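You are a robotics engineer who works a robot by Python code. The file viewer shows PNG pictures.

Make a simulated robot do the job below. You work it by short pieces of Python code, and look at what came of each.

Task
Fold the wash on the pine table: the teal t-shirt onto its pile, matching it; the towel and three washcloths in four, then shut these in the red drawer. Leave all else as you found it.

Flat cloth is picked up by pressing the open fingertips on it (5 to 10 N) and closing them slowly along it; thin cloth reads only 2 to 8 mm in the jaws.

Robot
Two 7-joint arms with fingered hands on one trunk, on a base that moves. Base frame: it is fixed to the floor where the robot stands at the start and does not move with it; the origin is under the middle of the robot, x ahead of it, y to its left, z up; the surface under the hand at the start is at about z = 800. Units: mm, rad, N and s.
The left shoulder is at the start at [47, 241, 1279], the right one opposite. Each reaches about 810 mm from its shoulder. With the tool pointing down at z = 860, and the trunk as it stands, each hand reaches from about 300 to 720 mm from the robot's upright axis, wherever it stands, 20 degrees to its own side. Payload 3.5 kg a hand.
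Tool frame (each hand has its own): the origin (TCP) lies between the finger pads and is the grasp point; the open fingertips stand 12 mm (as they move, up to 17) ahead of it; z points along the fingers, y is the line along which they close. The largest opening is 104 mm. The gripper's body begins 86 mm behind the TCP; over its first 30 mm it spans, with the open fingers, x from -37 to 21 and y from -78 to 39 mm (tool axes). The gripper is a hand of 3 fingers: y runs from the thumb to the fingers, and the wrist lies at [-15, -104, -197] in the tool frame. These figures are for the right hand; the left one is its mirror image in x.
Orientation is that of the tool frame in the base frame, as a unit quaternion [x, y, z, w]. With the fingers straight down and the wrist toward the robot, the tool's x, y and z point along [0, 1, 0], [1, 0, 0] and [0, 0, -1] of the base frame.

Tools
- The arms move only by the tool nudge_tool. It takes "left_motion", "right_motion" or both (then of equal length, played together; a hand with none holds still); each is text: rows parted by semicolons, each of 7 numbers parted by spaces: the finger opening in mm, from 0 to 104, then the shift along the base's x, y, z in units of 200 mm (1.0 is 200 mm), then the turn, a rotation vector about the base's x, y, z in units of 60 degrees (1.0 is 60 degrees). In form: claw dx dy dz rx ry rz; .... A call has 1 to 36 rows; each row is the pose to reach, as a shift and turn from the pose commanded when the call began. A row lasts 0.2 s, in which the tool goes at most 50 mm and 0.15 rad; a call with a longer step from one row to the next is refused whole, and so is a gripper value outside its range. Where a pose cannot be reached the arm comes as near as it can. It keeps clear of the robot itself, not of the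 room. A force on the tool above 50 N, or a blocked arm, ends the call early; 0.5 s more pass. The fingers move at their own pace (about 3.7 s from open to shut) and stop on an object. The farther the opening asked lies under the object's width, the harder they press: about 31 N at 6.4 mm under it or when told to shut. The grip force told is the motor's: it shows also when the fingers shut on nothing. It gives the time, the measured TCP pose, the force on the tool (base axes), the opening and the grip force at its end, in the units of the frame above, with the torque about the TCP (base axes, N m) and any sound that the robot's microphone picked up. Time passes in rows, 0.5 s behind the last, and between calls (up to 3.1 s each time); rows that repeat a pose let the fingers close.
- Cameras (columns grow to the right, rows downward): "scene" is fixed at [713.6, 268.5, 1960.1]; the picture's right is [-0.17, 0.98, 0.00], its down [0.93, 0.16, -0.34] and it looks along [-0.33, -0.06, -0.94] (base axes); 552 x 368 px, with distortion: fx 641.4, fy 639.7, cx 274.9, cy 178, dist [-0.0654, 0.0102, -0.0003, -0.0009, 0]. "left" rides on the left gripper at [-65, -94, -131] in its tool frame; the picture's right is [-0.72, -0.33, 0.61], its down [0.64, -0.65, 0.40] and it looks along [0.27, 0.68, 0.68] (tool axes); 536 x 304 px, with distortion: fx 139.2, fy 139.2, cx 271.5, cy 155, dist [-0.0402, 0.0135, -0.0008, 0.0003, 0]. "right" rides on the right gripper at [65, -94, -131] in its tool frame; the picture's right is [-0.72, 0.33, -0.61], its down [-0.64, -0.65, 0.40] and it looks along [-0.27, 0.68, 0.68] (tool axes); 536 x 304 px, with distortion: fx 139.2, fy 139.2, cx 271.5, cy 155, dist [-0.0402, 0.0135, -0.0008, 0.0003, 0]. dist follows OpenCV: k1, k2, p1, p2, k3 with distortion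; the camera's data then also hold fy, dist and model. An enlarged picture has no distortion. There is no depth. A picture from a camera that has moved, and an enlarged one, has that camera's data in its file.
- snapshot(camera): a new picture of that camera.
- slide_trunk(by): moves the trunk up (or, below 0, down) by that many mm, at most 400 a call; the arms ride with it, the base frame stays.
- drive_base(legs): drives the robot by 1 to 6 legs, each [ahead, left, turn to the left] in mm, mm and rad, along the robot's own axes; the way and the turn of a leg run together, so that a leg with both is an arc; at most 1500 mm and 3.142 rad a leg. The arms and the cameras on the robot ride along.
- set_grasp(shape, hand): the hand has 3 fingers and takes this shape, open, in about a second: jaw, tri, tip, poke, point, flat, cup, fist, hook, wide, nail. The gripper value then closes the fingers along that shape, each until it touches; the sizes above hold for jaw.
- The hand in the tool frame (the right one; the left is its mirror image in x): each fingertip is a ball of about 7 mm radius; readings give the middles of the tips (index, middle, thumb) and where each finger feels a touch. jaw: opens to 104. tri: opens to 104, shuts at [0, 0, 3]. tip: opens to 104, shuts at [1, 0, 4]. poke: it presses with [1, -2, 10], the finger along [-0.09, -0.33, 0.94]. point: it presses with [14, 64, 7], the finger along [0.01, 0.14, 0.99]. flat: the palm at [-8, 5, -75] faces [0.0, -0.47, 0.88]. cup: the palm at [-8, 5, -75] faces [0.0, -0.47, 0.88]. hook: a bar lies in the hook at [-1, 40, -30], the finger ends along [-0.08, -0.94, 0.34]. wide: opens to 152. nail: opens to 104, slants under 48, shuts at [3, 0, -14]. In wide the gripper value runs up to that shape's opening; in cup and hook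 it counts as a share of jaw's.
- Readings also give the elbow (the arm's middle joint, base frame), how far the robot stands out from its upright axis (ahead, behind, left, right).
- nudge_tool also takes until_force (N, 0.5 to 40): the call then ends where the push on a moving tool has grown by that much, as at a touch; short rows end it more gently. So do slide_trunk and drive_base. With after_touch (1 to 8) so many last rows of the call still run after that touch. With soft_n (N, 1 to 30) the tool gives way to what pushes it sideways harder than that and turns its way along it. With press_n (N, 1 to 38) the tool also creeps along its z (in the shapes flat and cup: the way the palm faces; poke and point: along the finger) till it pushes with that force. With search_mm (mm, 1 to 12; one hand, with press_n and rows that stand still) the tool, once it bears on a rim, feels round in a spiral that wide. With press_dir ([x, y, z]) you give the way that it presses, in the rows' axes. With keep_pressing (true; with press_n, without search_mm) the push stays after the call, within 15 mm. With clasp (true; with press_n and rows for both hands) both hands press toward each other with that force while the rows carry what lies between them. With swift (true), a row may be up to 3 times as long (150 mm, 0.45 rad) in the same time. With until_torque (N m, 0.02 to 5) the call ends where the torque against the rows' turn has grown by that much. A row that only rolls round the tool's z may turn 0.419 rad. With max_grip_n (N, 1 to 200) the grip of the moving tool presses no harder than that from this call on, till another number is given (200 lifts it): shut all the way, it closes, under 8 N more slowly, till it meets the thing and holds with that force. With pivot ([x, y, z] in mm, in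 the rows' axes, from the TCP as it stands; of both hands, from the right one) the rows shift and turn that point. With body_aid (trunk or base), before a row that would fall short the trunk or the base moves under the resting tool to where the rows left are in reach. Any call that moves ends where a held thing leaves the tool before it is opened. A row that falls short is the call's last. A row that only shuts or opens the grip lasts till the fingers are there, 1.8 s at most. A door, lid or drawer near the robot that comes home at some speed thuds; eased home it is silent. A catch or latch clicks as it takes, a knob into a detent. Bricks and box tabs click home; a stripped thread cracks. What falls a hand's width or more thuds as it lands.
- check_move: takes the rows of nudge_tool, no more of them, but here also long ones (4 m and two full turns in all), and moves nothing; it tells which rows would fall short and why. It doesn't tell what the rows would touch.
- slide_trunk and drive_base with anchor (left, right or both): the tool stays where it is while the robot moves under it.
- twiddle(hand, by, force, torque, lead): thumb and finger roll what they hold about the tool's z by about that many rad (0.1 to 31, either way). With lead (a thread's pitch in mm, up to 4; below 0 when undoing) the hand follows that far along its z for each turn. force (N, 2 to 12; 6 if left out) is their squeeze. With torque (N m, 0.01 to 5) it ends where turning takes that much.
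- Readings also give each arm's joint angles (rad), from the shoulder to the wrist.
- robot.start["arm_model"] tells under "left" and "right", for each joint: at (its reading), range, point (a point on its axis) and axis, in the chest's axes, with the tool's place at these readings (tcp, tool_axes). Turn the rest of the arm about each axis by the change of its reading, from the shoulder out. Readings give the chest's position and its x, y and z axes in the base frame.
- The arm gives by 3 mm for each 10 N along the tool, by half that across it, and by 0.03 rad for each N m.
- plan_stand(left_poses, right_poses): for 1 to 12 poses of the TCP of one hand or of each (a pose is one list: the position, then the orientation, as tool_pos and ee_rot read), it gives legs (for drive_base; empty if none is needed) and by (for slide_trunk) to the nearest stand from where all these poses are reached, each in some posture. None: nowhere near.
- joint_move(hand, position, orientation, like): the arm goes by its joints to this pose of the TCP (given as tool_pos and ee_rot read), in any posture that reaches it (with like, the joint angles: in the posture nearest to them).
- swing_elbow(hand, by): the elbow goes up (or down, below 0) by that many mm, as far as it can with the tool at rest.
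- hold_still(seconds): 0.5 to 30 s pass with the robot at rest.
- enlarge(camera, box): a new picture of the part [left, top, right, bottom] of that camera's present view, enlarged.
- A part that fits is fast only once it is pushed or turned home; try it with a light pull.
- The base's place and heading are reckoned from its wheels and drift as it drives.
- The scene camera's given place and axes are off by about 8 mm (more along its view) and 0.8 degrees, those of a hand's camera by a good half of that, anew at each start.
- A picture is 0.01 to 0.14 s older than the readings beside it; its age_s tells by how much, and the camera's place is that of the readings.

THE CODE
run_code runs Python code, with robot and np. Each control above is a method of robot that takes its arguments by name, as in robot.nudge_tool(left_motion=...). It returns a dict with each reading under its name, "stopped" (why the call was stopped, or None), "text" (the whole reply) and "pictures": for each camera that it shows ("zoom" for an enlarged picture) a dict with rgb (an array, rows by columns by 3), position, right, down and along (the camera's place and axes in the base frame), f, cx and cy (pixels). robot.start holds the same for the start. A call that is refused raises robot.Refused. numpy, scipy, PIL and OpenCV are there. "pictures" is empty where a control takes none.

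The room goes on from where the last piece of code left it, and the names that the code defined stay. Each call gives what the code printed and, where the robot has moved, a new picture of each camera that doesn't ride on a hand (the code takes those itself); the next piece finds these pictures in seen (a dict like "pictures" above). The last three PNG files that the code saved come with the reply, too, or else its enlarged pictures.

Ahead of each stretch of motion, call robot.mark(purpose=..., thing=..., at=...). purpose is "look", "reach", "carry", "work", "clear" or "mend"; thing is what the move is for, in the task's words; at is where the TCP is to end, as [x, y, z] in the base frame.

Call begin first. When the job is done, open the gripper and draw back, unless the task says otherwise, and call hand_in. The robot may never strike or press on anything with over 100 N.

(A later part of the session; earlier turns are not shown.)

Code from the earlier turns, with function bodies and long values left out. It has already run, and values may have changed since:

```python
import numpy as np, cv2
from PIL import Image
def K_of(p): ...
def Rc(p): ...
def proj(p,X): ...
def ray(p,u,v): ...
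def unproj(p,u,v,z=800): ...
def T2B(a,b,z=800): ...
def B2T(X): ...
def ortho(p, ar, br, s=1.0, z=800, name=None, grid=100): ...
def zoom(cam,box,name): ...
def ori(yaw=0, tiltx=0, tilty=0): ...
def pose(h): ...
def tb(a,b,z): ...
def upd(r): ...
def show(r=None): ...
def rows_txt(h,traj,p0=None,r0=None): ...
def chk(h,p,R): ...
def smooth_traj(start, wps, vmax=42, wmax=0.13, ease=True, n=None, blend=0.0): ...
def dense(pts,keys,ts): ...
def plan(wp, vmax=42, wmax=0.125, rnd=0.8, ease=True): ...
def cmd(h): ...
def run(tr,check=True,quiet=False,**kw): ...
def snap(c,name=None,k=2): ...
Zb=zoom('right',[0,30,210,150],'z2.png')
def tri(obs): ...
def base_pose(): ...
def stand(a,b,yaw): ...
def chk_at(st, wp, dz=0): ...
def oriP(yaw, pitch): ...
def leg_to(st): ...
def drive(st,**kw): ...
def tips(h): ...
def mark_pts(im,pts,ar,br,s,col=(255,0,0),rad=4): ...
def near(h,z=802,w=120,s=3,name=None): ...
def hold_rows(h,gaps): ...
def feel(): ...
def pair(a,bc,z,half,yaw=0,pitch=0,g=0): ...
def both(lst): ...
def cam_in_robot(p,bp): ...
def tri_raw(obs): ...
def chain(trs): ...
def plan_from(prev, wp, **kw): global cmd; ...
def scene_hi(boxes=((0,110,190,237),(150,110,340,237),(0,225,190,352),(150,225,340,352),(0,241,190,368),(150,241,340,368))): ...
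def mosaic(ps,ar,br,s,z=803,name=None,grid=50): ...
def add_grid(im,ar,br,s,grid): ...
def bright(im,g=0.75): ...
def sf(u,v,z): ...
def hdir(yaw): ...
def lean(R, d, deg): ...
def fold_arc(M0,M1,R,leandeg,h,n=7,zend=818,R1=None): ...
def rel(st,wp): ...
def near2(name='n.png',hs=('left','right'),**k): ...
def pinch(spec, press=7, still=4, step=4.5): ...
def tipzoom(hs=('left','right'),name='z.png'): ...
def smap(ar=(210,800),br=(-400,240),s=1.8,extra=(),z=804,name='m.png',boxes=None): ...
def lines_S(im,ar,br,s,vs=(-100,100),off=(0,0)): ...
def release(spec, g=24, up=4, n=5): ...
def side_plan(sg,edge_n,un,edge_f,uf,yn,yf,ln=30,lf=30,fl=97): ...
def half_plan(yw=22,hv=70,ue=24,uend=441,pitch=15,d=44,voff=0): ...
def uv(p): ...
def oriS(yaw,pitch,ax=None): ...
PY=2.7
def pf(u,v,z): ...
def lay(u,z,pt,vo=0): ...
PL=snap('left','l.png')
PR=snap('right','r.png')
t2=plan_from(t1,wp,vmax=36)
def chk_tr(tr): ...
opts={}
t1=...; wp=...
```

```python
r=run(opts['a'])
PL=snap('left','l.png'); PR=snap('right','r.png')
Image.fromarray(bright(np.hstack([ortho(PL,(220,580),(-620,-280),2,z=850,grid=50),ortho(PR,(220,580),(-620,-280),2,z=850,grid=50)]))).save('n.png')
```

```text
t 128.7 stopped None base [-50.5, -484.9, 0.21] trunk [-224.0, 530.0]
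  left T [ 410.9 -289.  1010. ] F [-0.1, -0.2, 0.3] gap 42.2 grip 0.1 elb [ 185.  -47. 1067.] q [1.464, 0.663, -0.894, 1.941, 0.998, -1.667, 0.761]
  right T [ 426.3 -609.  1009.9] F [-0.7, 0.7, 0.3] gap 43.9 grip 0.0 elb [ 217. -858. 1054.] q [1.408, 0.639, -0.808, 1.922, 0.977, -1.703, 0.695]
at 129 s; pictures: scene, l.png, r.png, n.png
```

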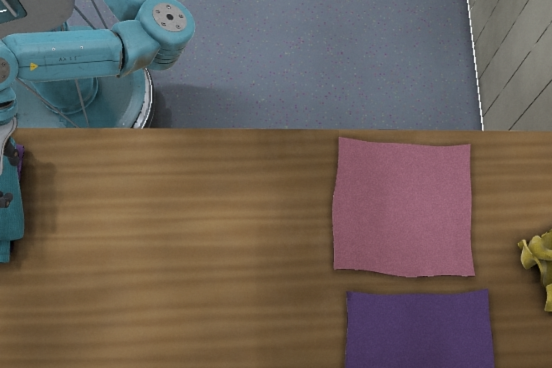

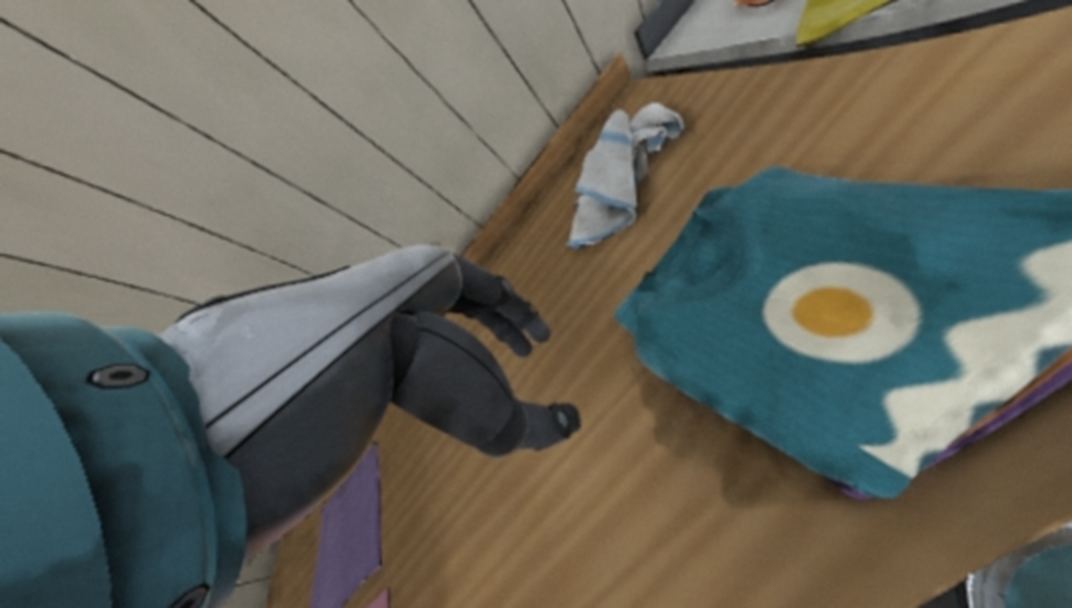

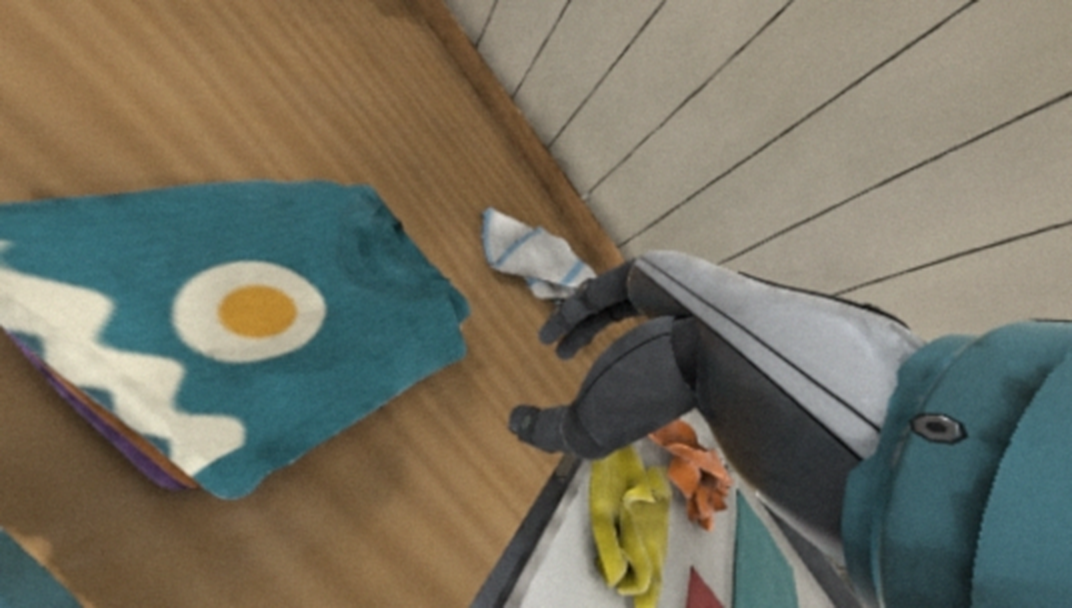

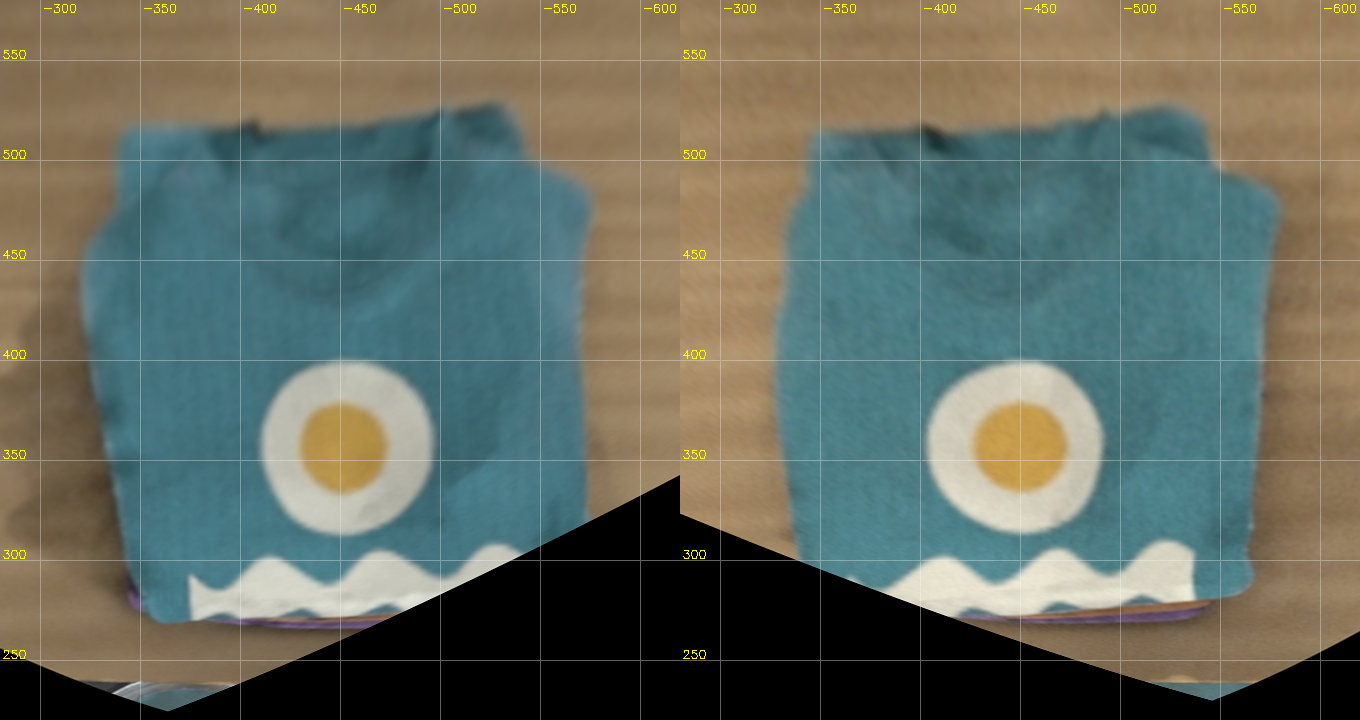

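```python
robot.mark(purpose='work',thing='teal t-shirt',at=list(tb(415,-337,838)))
RL=ori(4.5+4); RR=ori(1.5-4)
wp={'left':[(66,tb(416,-296,890),RL),(66,tb(416,-296,849),RL)],'right':[(66,tb(424,-602,890),RR),(66,tb(424,-602,849),RR)]}
r=run(plan(wp,vmax=32))
near2(z=845,w=120); PL=snap('left','l.png'); PR=snap('right','r.png')
```

```text
t 130.7 stopped None base [-50.5, -484.9, 0.21] trunk [-224.0, 530.0]
  left T [ 416.  -295.8  849.1] F [0.4, -0.2, 0.2] gap 66.7 grip 0.0 elb [165. -65. 991.] q [1.18, 0.607, -1.105, 1.92, 0.541, -1.583, 1.171]
  right T [ 423.8 -602.4  849. ] F [-0.6, 0.7, -0.1] gap 63.4 grip 0.1 elb [ 186. -851.  978.] q [1.11, 0.618, -1.025, 1.955, 0.51, -1.588, 1.108]
at 131 s; pictures: scene, n.png, l.png, r.png
```

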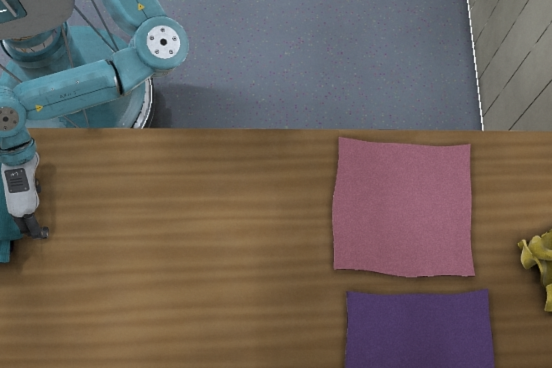

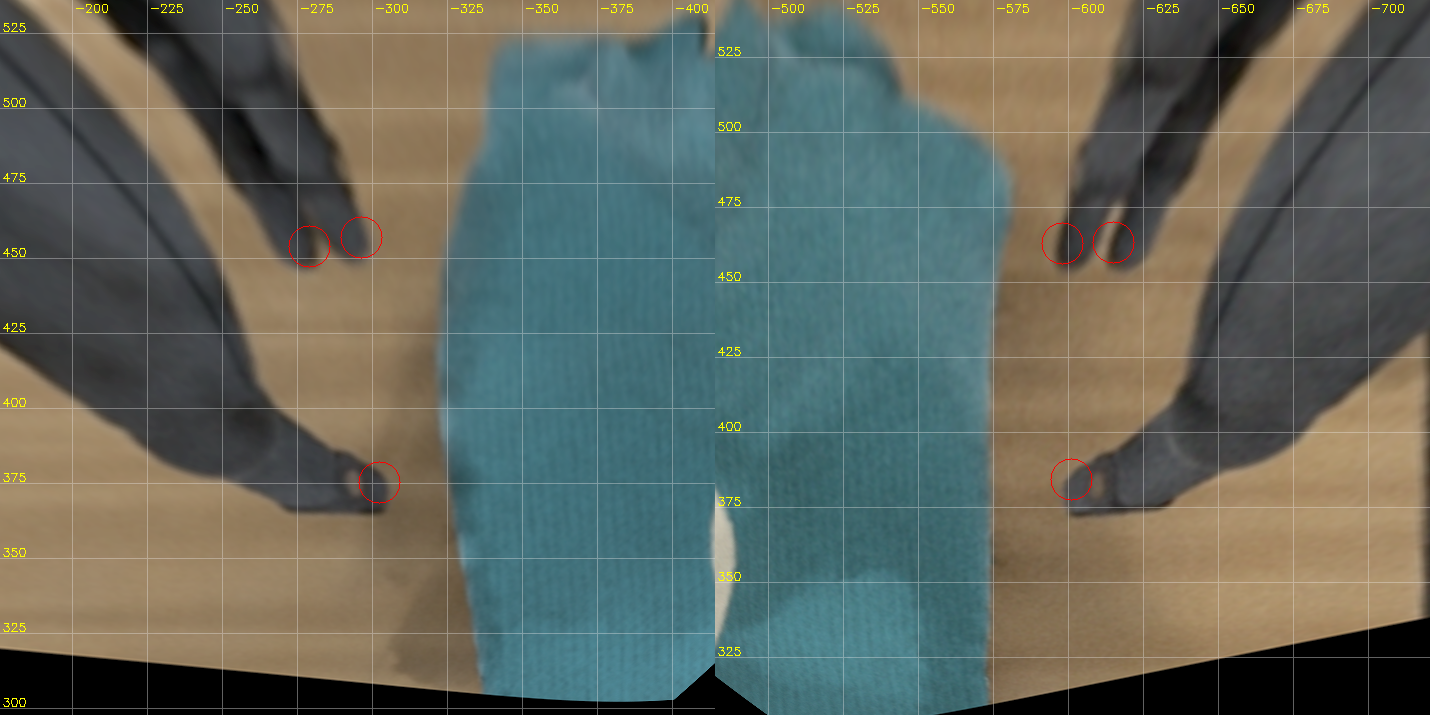

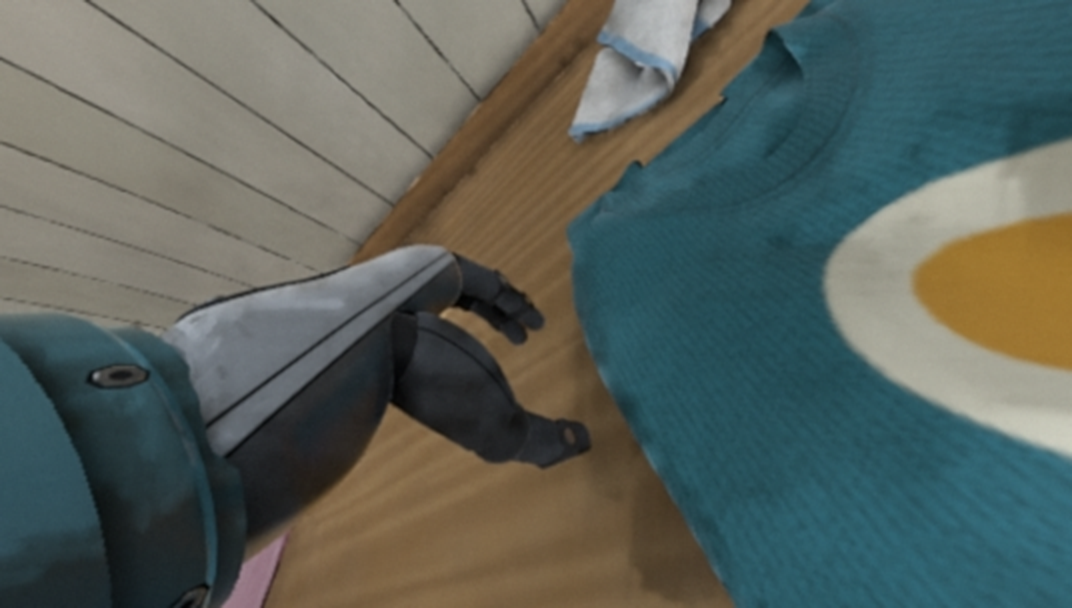

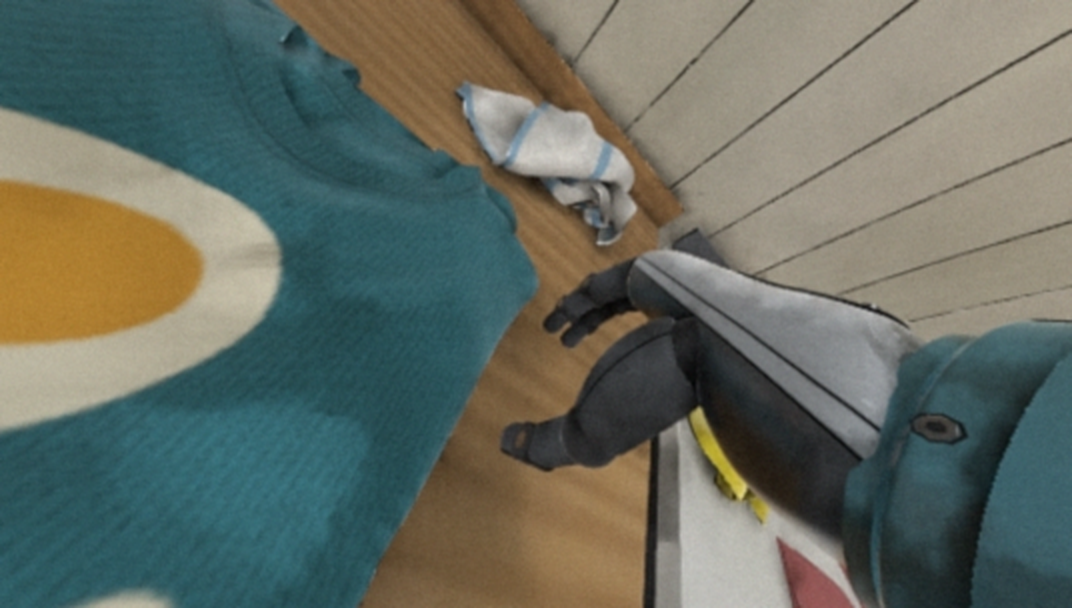

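```python
wp={'left':[(66,tb(416,-312,848),RL),(66,tb(415,-339,839),RL)],'right':[(66,tb(431,-587,848),RR),(66,tb(432,-563,839),RR)]}
r=run(plan(wp,vmax=6,rnd=0.5),until_force=5)
near2(z=845,w=120,name='n0.png')
```

```text
t 133.5 stopped stopped in row 9 (right hand): the force on the tool changed by as much as was asked; the commanded pose now lies on the row's line, as far along as the tool got base [-50.5, -484.9, 0.21] trunk [-224.0, 530.0]
  left T [ 414.7 -337.4  839.9] F [-0.9, 2.7, 0.9] gap 66.3 grip 0.1 elb [180. -96. 983.] q [1.187, 0.492, -1.154, 1.869, 0.487, -1.616, 1.234]
  right T [ 431.9 -565.2  840. ] F [0.1, -3.0, 1.0] gap 65.3 grip 0.1 elb [ 200. -815.  971.] q [1.129, 0.489, -1.065, 1.852, 0.456, -1.609, 1.124]
at 134 s; pictures: scene, n0.png
```

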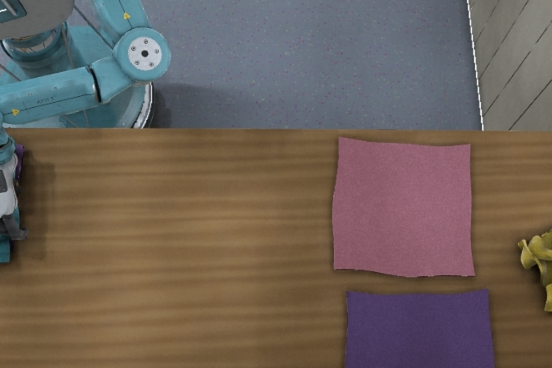

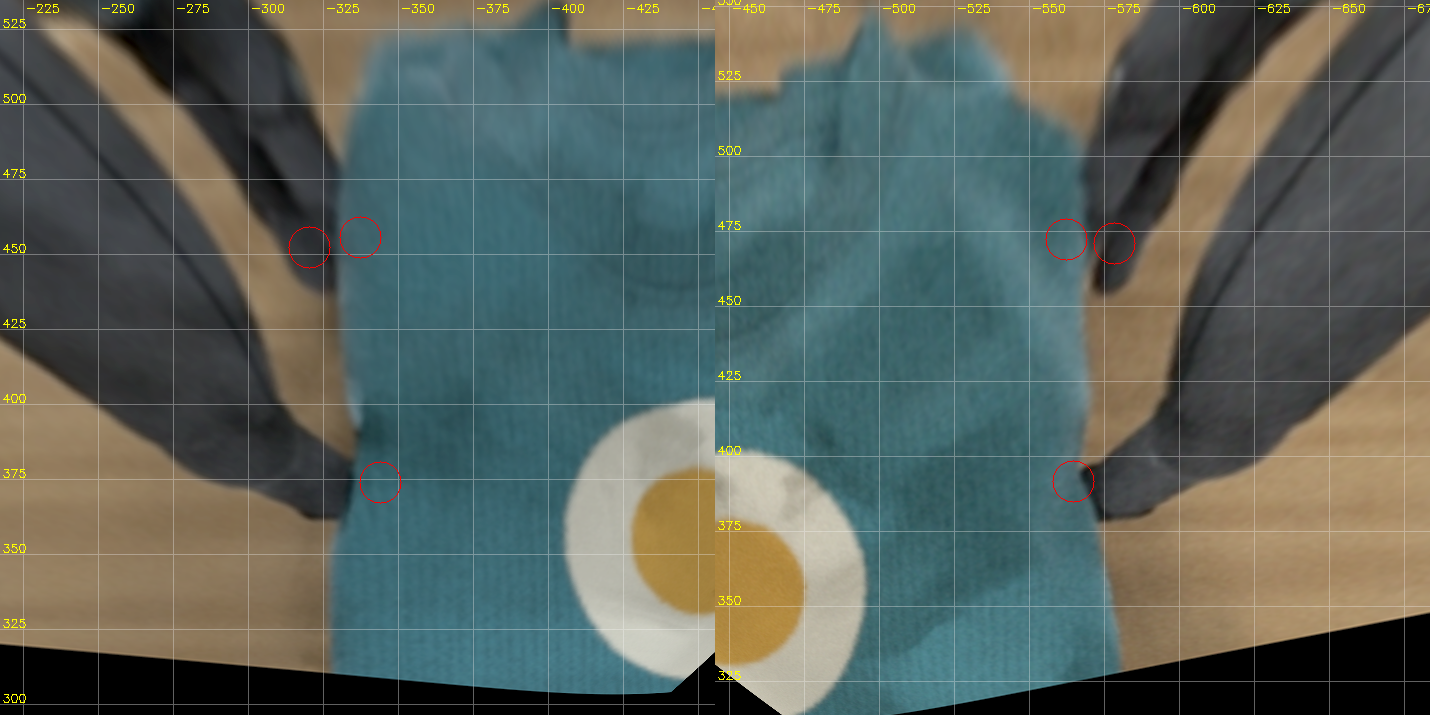

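```python
robot.mark(purpose='clear',thing='teal t-shirt',at=list(tb(450,-300,1010)))
wp={'left':[(66,tb(415,-305,842),RL),(55,tb(430,-297,900),RL),(42,tb(450,-285,1010),ori(-5))],'right':[(66,tb(432,-598,842),RR),(55,tb(440,-606,900),RR),(42,tb(460,-615,1010),ori(10))]}
r=run(plan(wp,vmax=30,rnd=0.4))
PL=snap('left'); PR=snap('right')
Image.fromarray(bright(np.hstack([ortho(PL,(220,580),(-620,-280),2,z=850,grid=50),ortho(PR,(220,580),(-620,-280),2,z=850,grid=50)]))).save('n.png')
ZL=zoom('left',[295,60,536,270],'z1.png'); ZR=zoom('right',[0,60,245,270],'z2.png')
Image.fromarray(bright(np.hstack([ZL['rgb'],ZR['rgb']]),0.6)).resize((1500,int(1500*ZL['rgb'].shape[0]/(2*ZL['rgb'].shape[1]))),Image.LANCZOS).save('z1.png')
Z=zoom('scene',[0,120,120,290],'z2.png')
```

```text
t 135.8 stopped None base [-50.5, -484.9, 0.21] trunk [-224.0, 530.0]
  left T [ 450.3 -285.3 1009.7] F [0.2, -0.1, -0.4] gap 42.9 grip 0.0 elb [ 198.  -66. 1071.] q [1.496, 0.585, -0.92, 1.775, 0.909, -1.665, 0.785]
  right T [ 459.7 -614.6 1010.4] F [-0.2, 0.9, -0.2] gap 41.9 grip 0.0 elb [ 226. -843. 1059.] q [1.438, 0.585, -0.831, 1.791, 0.892, -1.705, 0.728]
at 136 s; pictures: scene, n.png, z1.png, z2.png
```

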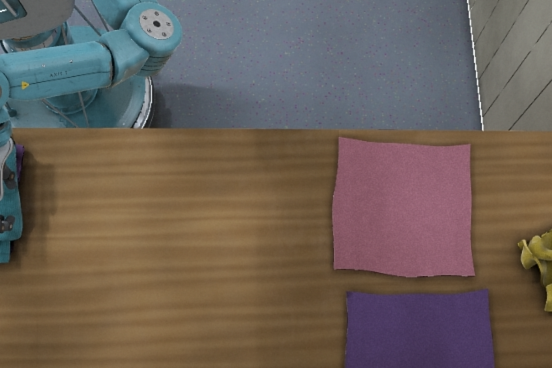

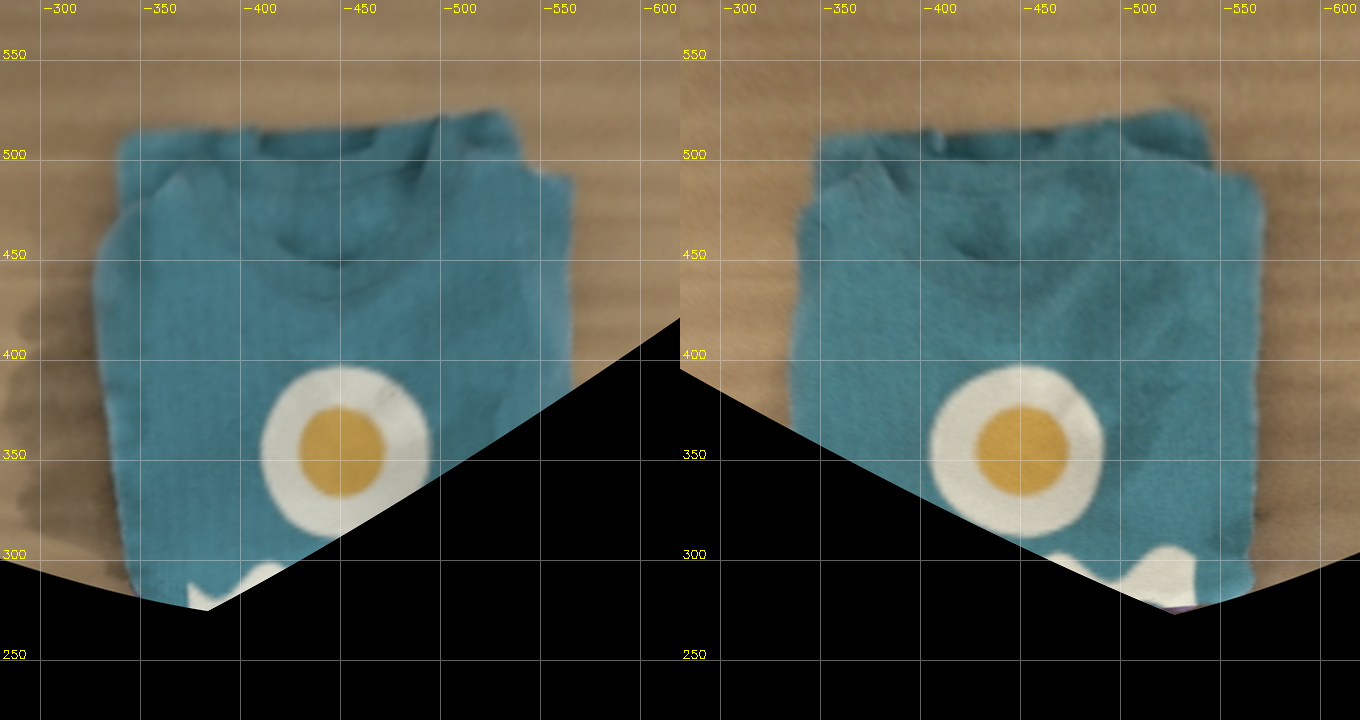

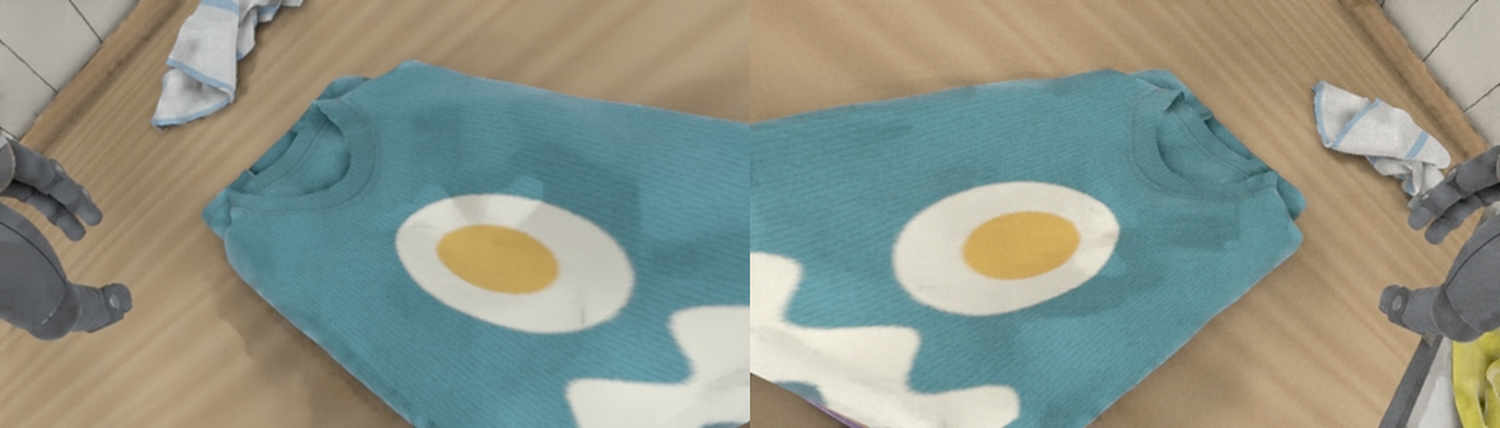

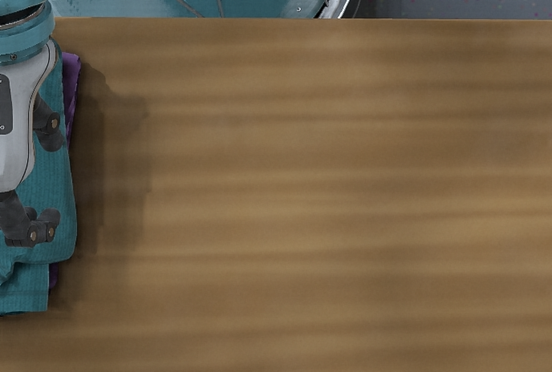

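```python
robot.mark(purpose='work',thing='teal t-shirt',at=list(tb(410,-355,851)))
wp={'left':[(60,tb(412,-305,895),RL),(60,tb(412,-308,852),RL)],'right':[(66,tb(430,-596,895),RR),(66,tb(430,-593,852),RR)]}
t1=plan(wp,vmax=32,rnd=0.5)
t2=plan_from(t1,{'left':[(60,tb(411,-357,851),RL)],'right':[(66,tb(431,-547,851),RR)]},vmax=7,ease=False)
r=run(chain([t1,t2]))
ZL=zoom('left',[240,0,536,304],'z1.png'); ZR=zoom('right',[0,0,300,304],'z2.png')
Image.fromarray(bright(np.hstack([ZL['rgb'],ZR['rgb']]),0.6)).resize((1500,int(1500*ZL['rgb'].shape[0]/(2*ZL['rgb'].shape[1]))),Image.LANCZOS).save('z0.png')
robot.mark(purpose='clear',thing='teal t-shirt',at=list(tb(450,-285,1010)))
wp={'left':[(60,tb(411,-310,853),RL),(52,tb(425,-300,900),RL),(42,tb(450,-285,1010),ori(-5))],'right':[(66,tb(431,-594,853),RR),(55,tb(440,-604,900),RR),(42,tb(460,-615,1010),ori(10))]}
r=run(plan(wp,vmax=26,rnd=0.4))
PL=snap('left'); PR=snap('right')
Image.fromarray(bright(np.hstack([ortho(PL,(220,580),(-620,-280),2,z=850,grid=50),ortho(PR,(220,580),(-620,-280),2,z=850,grid=50)]))).save('n.png')
ZL=robot.enlarge(camera='left',box=[295,60,536,270])['pictures']['zoom']; ZR=robot.enlarge(camera='right',box=[0,60,245,270])['pictures']['zoom']
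Image.fromarray(bright(np.hstack([ZL['rgb'],ZR['rgb']]),0.6)).resize((1500,int(1500*ZL['rgb'].shape[0]/(2*ZL['rgb'].shape[1]))),Image.LANCZOS).save('z1.png')
```

```text
t 139.3 stopped None base [-50.5, -484.8, 0.21] trunk [-224.0, 530.0]
  left T [ 412.  -354.5  854.7] F [-1.1, 4.4, 6.9] gap 62.7 grip 3.8 elb [ 189. -109.  987.] q [1.216, 0.442, -1.164, 1.876, 0.478, -1.672, 1.258]
  right T [ 432.1 -547.5  853.5] F [0.7, -5.1, 6.9] gap 65.0 grip 0.1 elb [ 209. -800.  974.] q [1.152, 0.436, -1.061, 1.841, 0.445, -1.651, 1.14]
t 143.1 stopped None base [-50.5, -484.9, 0.21] trunk [-224.0, 530.0]
  left T [ 449.3 -287.8 1006.1] F [0.8, -0.2, -0.5] gap 42.9 grip 0.0 elb [ 199.  -69. 1071.] q [1.494, 0.578, -0.925, 1.763, 0.92, -1.667, 0.777]
  right T [ 458.9 -614.5 1007.1] F [-0.1, 0.2, 0.5] gap 42.6 grip 0.1 elb [ 225. -843. 1056.] q [1.424, 0.581, -0.824, 1.792, 0.887, -1.705, 0.714]
at 143 s; pictures: scene, z0.png, n.png, z1.png
```

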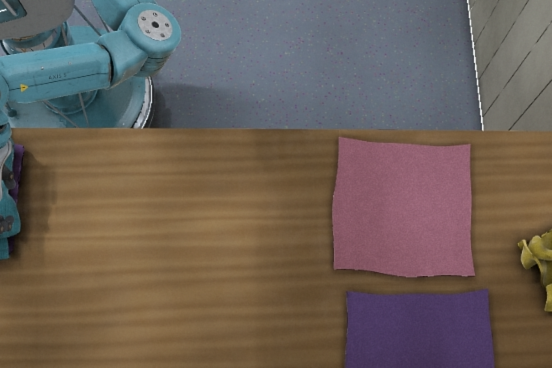

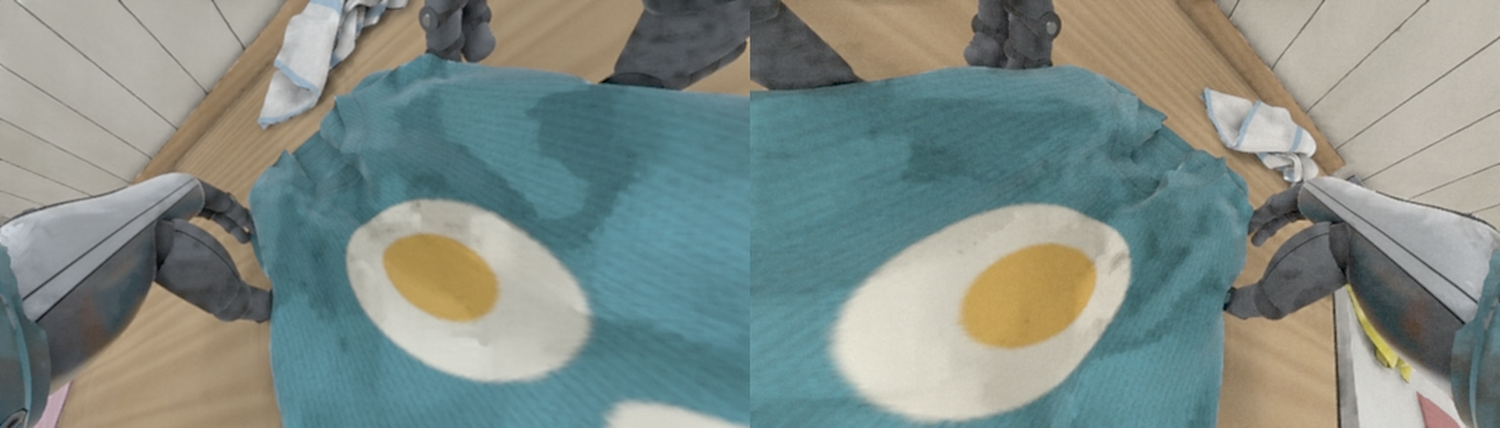

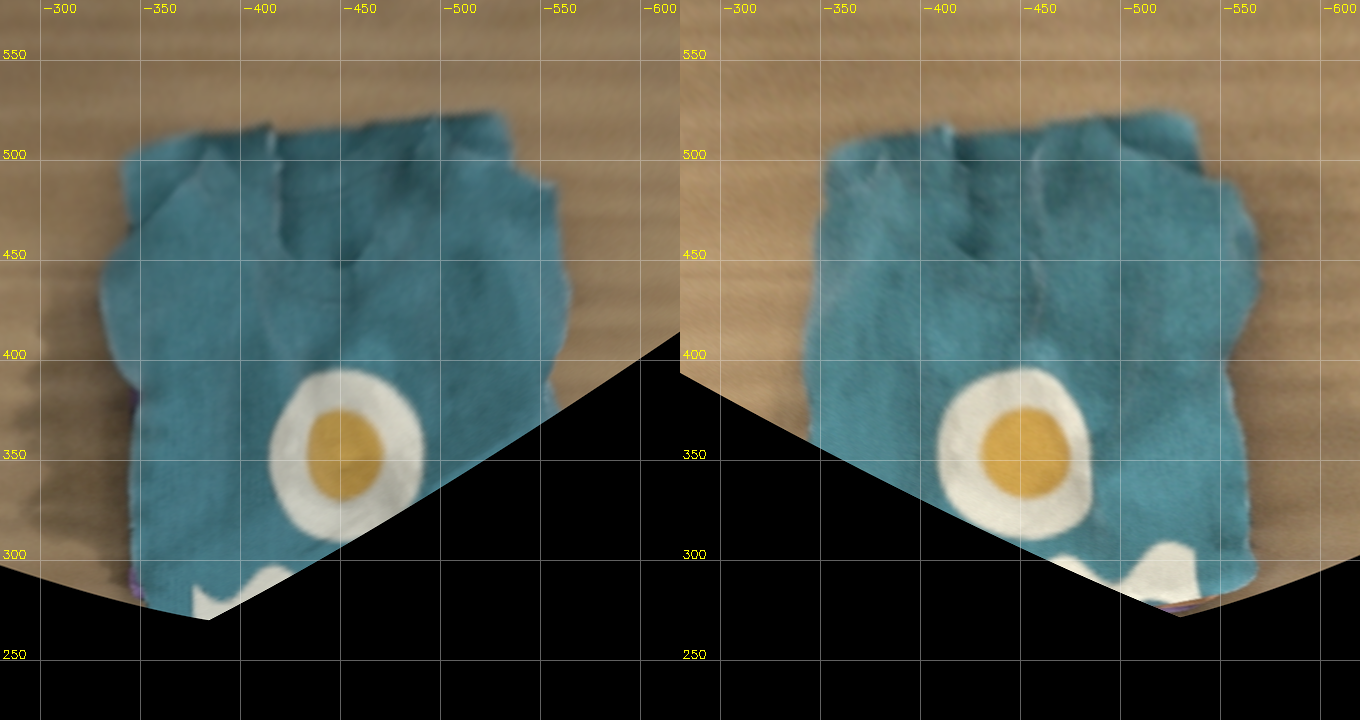

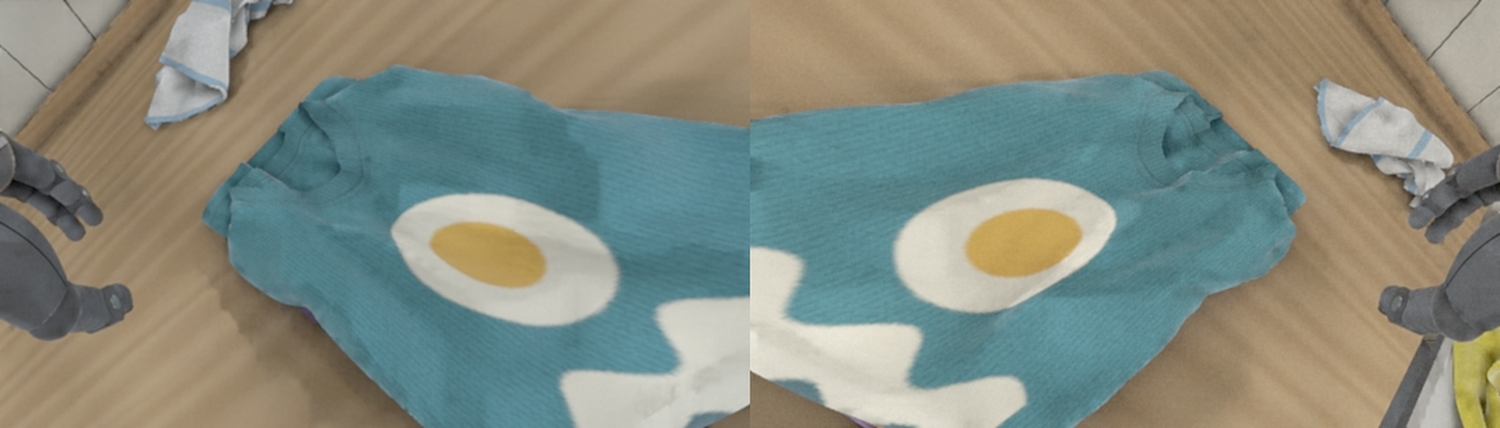

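```python
TL=robot.enlarge(camera='left',box=[275,45,385,120])['pictures']['zoom']; TR=robot.enlarge(camera='right',box=[170,85,280,160])['pictures']['zoom']
for nm,p in(('z1.png',TL),('z2.png',TR),('z3.png',Zb)):
    Image.fromarray(p['rgb']).resize((p['rgb'].shape[1]*2,p['rgb'].shape[0]*2),Image.LANCZOS).save(nm); print(p['rgb'].shape)
```

```text
(306, 536, 3)
(306, 536, 3)
(306, 536, 3)
at 143 s; pictures: z1.png, z2.png, z3.png
```

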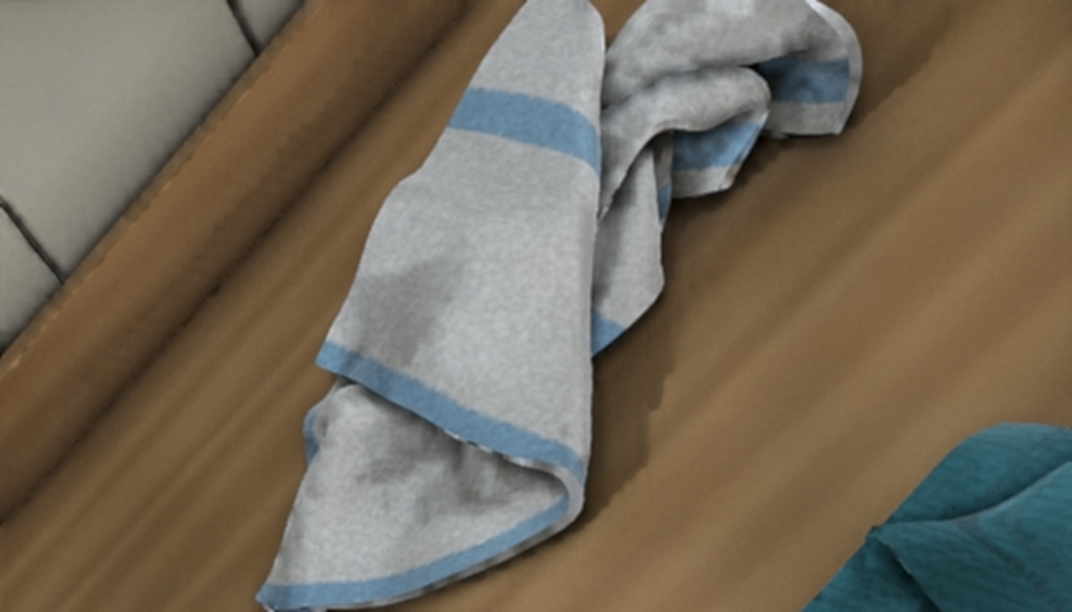

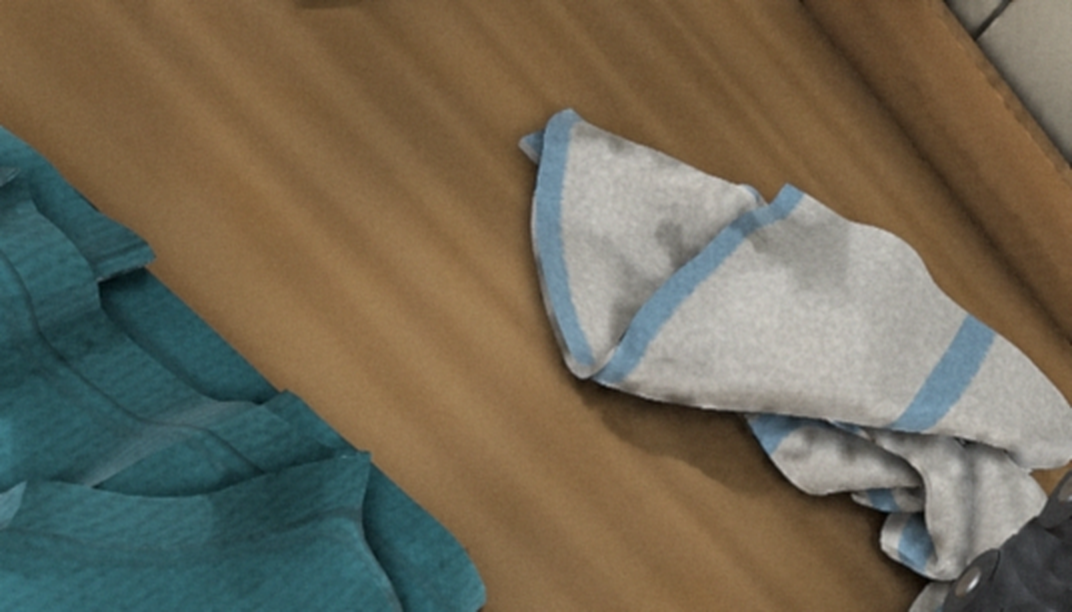

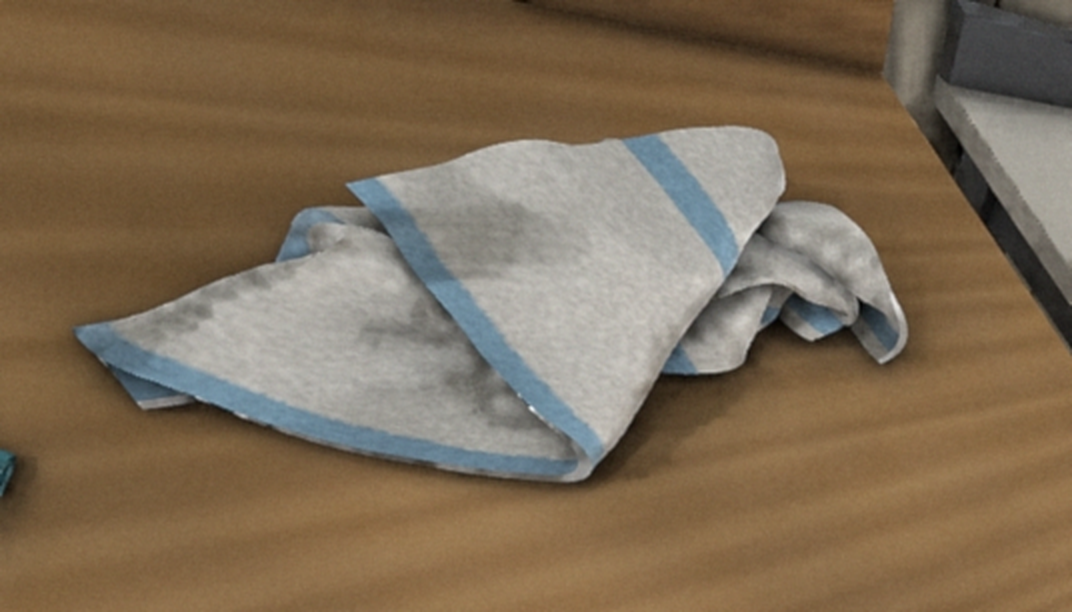

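```python
def t2_(lst): return tri([(p,u/2-0.25,v/2-0.25) for p,u,v in lst])
print('B',t2_([(TL,316,364),(TR,788,183)]),t2_([(TL,316,364),(TR,788,183),(Zb,346,184)]))
print('A',t2_([(TL,256,598),(TR,570,108)]),t2_([(TL,256,598),(TR,570,108),(Zb,75,328)]))
print("A'",t2_([(TR,518,143),(Zb,142,408)]))
print('turn',t2_([(TL,582,510),(TR,588,378)]),t2_([(TL,582,510),(TR,588,378),(Zb,590,478)]))
print('stripe far',t2_([(TL,470,90),(TR,990,328),(Zb,655,136)]),t2_([(TL,447,126),(TR,968,314),(Zb,622,140)]))
print('stripe near',t2_([(TL,598,172),(TR,893,428),(Zb,725,275)]))
print('right corner',t2_([(TL,838,134),(Zb,882,362)]))
Image.fromarray(bright(ortho(Zb,(600,900),(-720,-340),2.5,z=820,grid=25))).save('n.png')
```

```text
B (array([ 751.7, -474.1,  851.3]), [0.4, 0.4]) (array([ 753. , -469.8,  849. ]), [4.9, 4.1, 8.7])
A (array([ 723.8, -392.5,  810.7]), [0.1, 0.1]) (array([ 724.2, -388.3,  808.9]), [4.4, 3.6, 7.8])
A' (array([ 714.4, -382.1,  778.2]), [4.0, 4.0])
turn (array([ 639.4, -489.6,  801.6]), [1.6, 1.6]) (array([ 638.6, -486.1,  800.2]), [3.5, 4.5, 7.2])
stripe far (array([ 759.1, -571.6,  878.1]), [4.9, 3.2, 8.0]) (array([ 762.7, -560.8,  871.8]), [5.0, 3.6, 8.4])
stripe near (array([ 710.3, -576.3,  843.8]), [5.0, 3.5, 8.3])
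right corner (array([ 656.6, -622.4,  828.4]), [3.6, 3.6])
at 143 s; pictures: n.png
```

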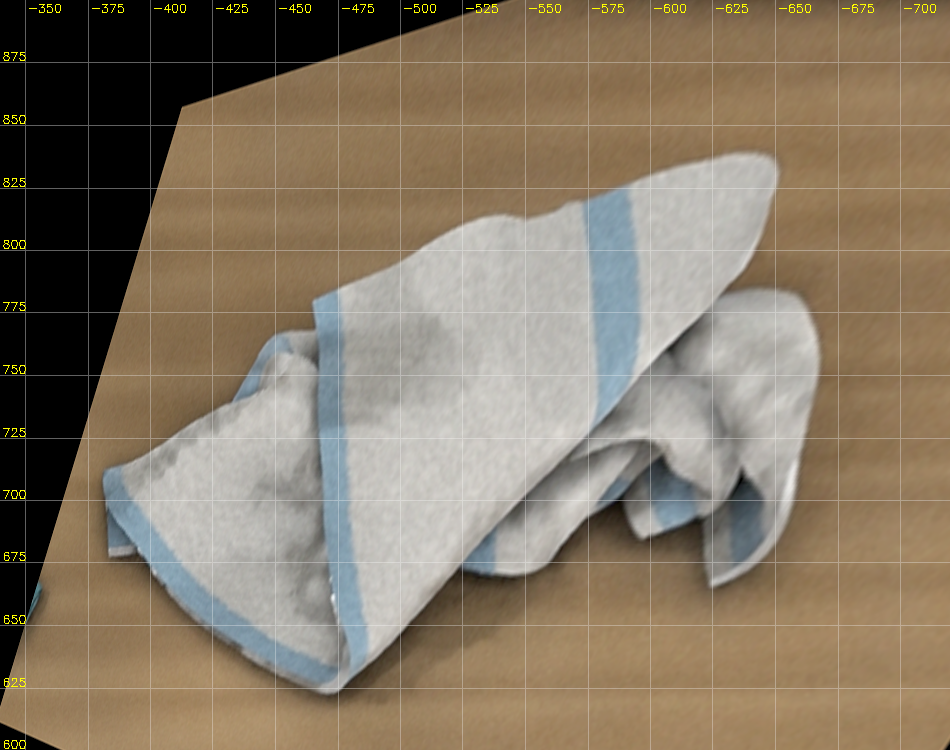

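```python
for b0 in(-380,-420,-460):
  for ln in(0,15,25):
    RB=lean(ori(-34),hdir(-34-90),ln); RA=lean(ori(-10),hdir(-10+90),ln*0.6)
    w={'right':[(50,tb(700,-520,940),RB),(50,tb(740,-492,850),RB),(0,tb(690,-600,930),ori(0)),(0,tb(690,-600,930),ori(0))],'left':[(50,tb(600,-280,940),RA),(50,tb(640,-280,940),RA),(50,tb(690,-350,900),RA),(50,tb(723,-417,813),RA)]}
    print(b0,ln,chk_at(stand(15,b0,0),w)[:260].replace('\n',' | '))
```

```text
-380 0 every row is in reach
-380 15 every row is in reach
-380 25 every row is in reach
-420 0 right hand would fall short: row 2 (row 2: the arm is stretched; short by 5.0 mm and 0.0 rad; another posture of the arm reaches the last pose; with body_aid the robot looks for a place from which the rows are in reach)
-420 15 every row is in reach
-420 25 every row is in reach
-460 0 right hand would fall short: row 2 (row 2: the arm is stretched; short by 32.0 mm and 0.0 rad; another posture of the arm reaches the last pose; with body_aid the robot looks for a place from which the rows are in reach)
-460 15 every row is in reach
-460 25 every row is in reach
at 143 s; pictures: scene
```

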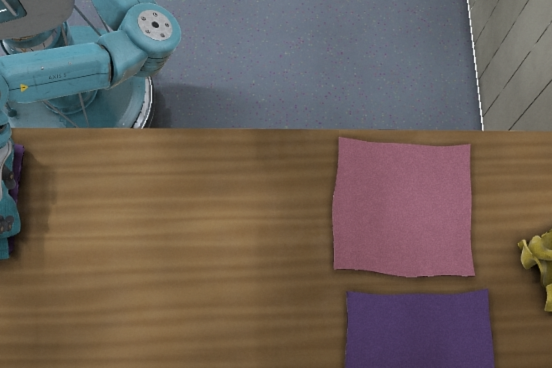

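```python
robot.mark(purpose='reach',thing='towel',at=list(tb(740,-492,850)))
r=drive(stand(12,-385,0))
RB=ori(-34); RA=ori(-10)
r=run(plan({'right':[(54,tb(735,-492,915),RB)],'left':[(50,tb(690,-310,900),RA)]}))
PL=snap('left','l.png'); PR=snap('right','r.png')
def zoom_at(cam,X,w=45,name=None,k=2):
    p=snap(cam); u,v=proj(p,X); h=w*p['rgb'].shape[0]/p['rgb'].shape[1]
    box=[int(max(0,u-w)),int(max(0,v-h)),int(min(p['rgb'].shape[1],u+w)),int(min(p['rgb'].shape[0],v+h))]
    z=robot.enlarge(camera=cam,box=box)['pictures']['zoom']
    if name: Image.fromarray(z['rgb']).resize((z['rgb'].shape[1]*k,z['rgb'].shape[0]*k),Image.LANCZOS).save(name)
    return z
TL=zoom_at('left',tb(725,-450,835),70,'z1.png'); TR=zoom_at('right',tb(725,-450,835),80,'z2.png')
```

```text
t 144.8 stopped None base [77.5, -375.0, 0.18] trunk [-224.0, 530.0]
  left T [ 601.5 -224.8 1005.8] F [0.3, -0.2, -0.1] gap 42.9 grip 0.0 elb [ 360.    4. 1071.] q [1.492, 0.579, -0.925, 1.766, 0.92, -1.667, 0.778]
  right T [ 599.1 -552.  1006.8] F [-0.7, 0.0, -0.7] gap 42.6 grip 0.1 elb [ 357. -772. 1056.] q [1.424, 0.581, -0.824, 1.792, 0.887, -1.705, 0.716]
  base T [  11.2 -382.8    0. ] 0.31
t 147.7 stopped None base [78.0, -374.7, 0.18] trunk [-224.0, 530.0]
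  left T [ 689.9 -310.   900.3] F [0.3, 0.1, 0.0] gap 48.8 grip 0.0 elb [ 387.  -94. 1039.] q [1.426, 0.244, -1.063, 1.225, 0.709, -1.312, 0.656]
  right T [ 734.3 -492.8  915.7] F [0.1, -0.2, 0.1] gap 53.1 grip 0.1 elb [ 400. -589. 1083.] q [1.578, -0.03, -1.068, 0.686, 0.449, -1.492, 1.199]
at 148 s; pictures: scene, r.png, z1.png, z2.png
```

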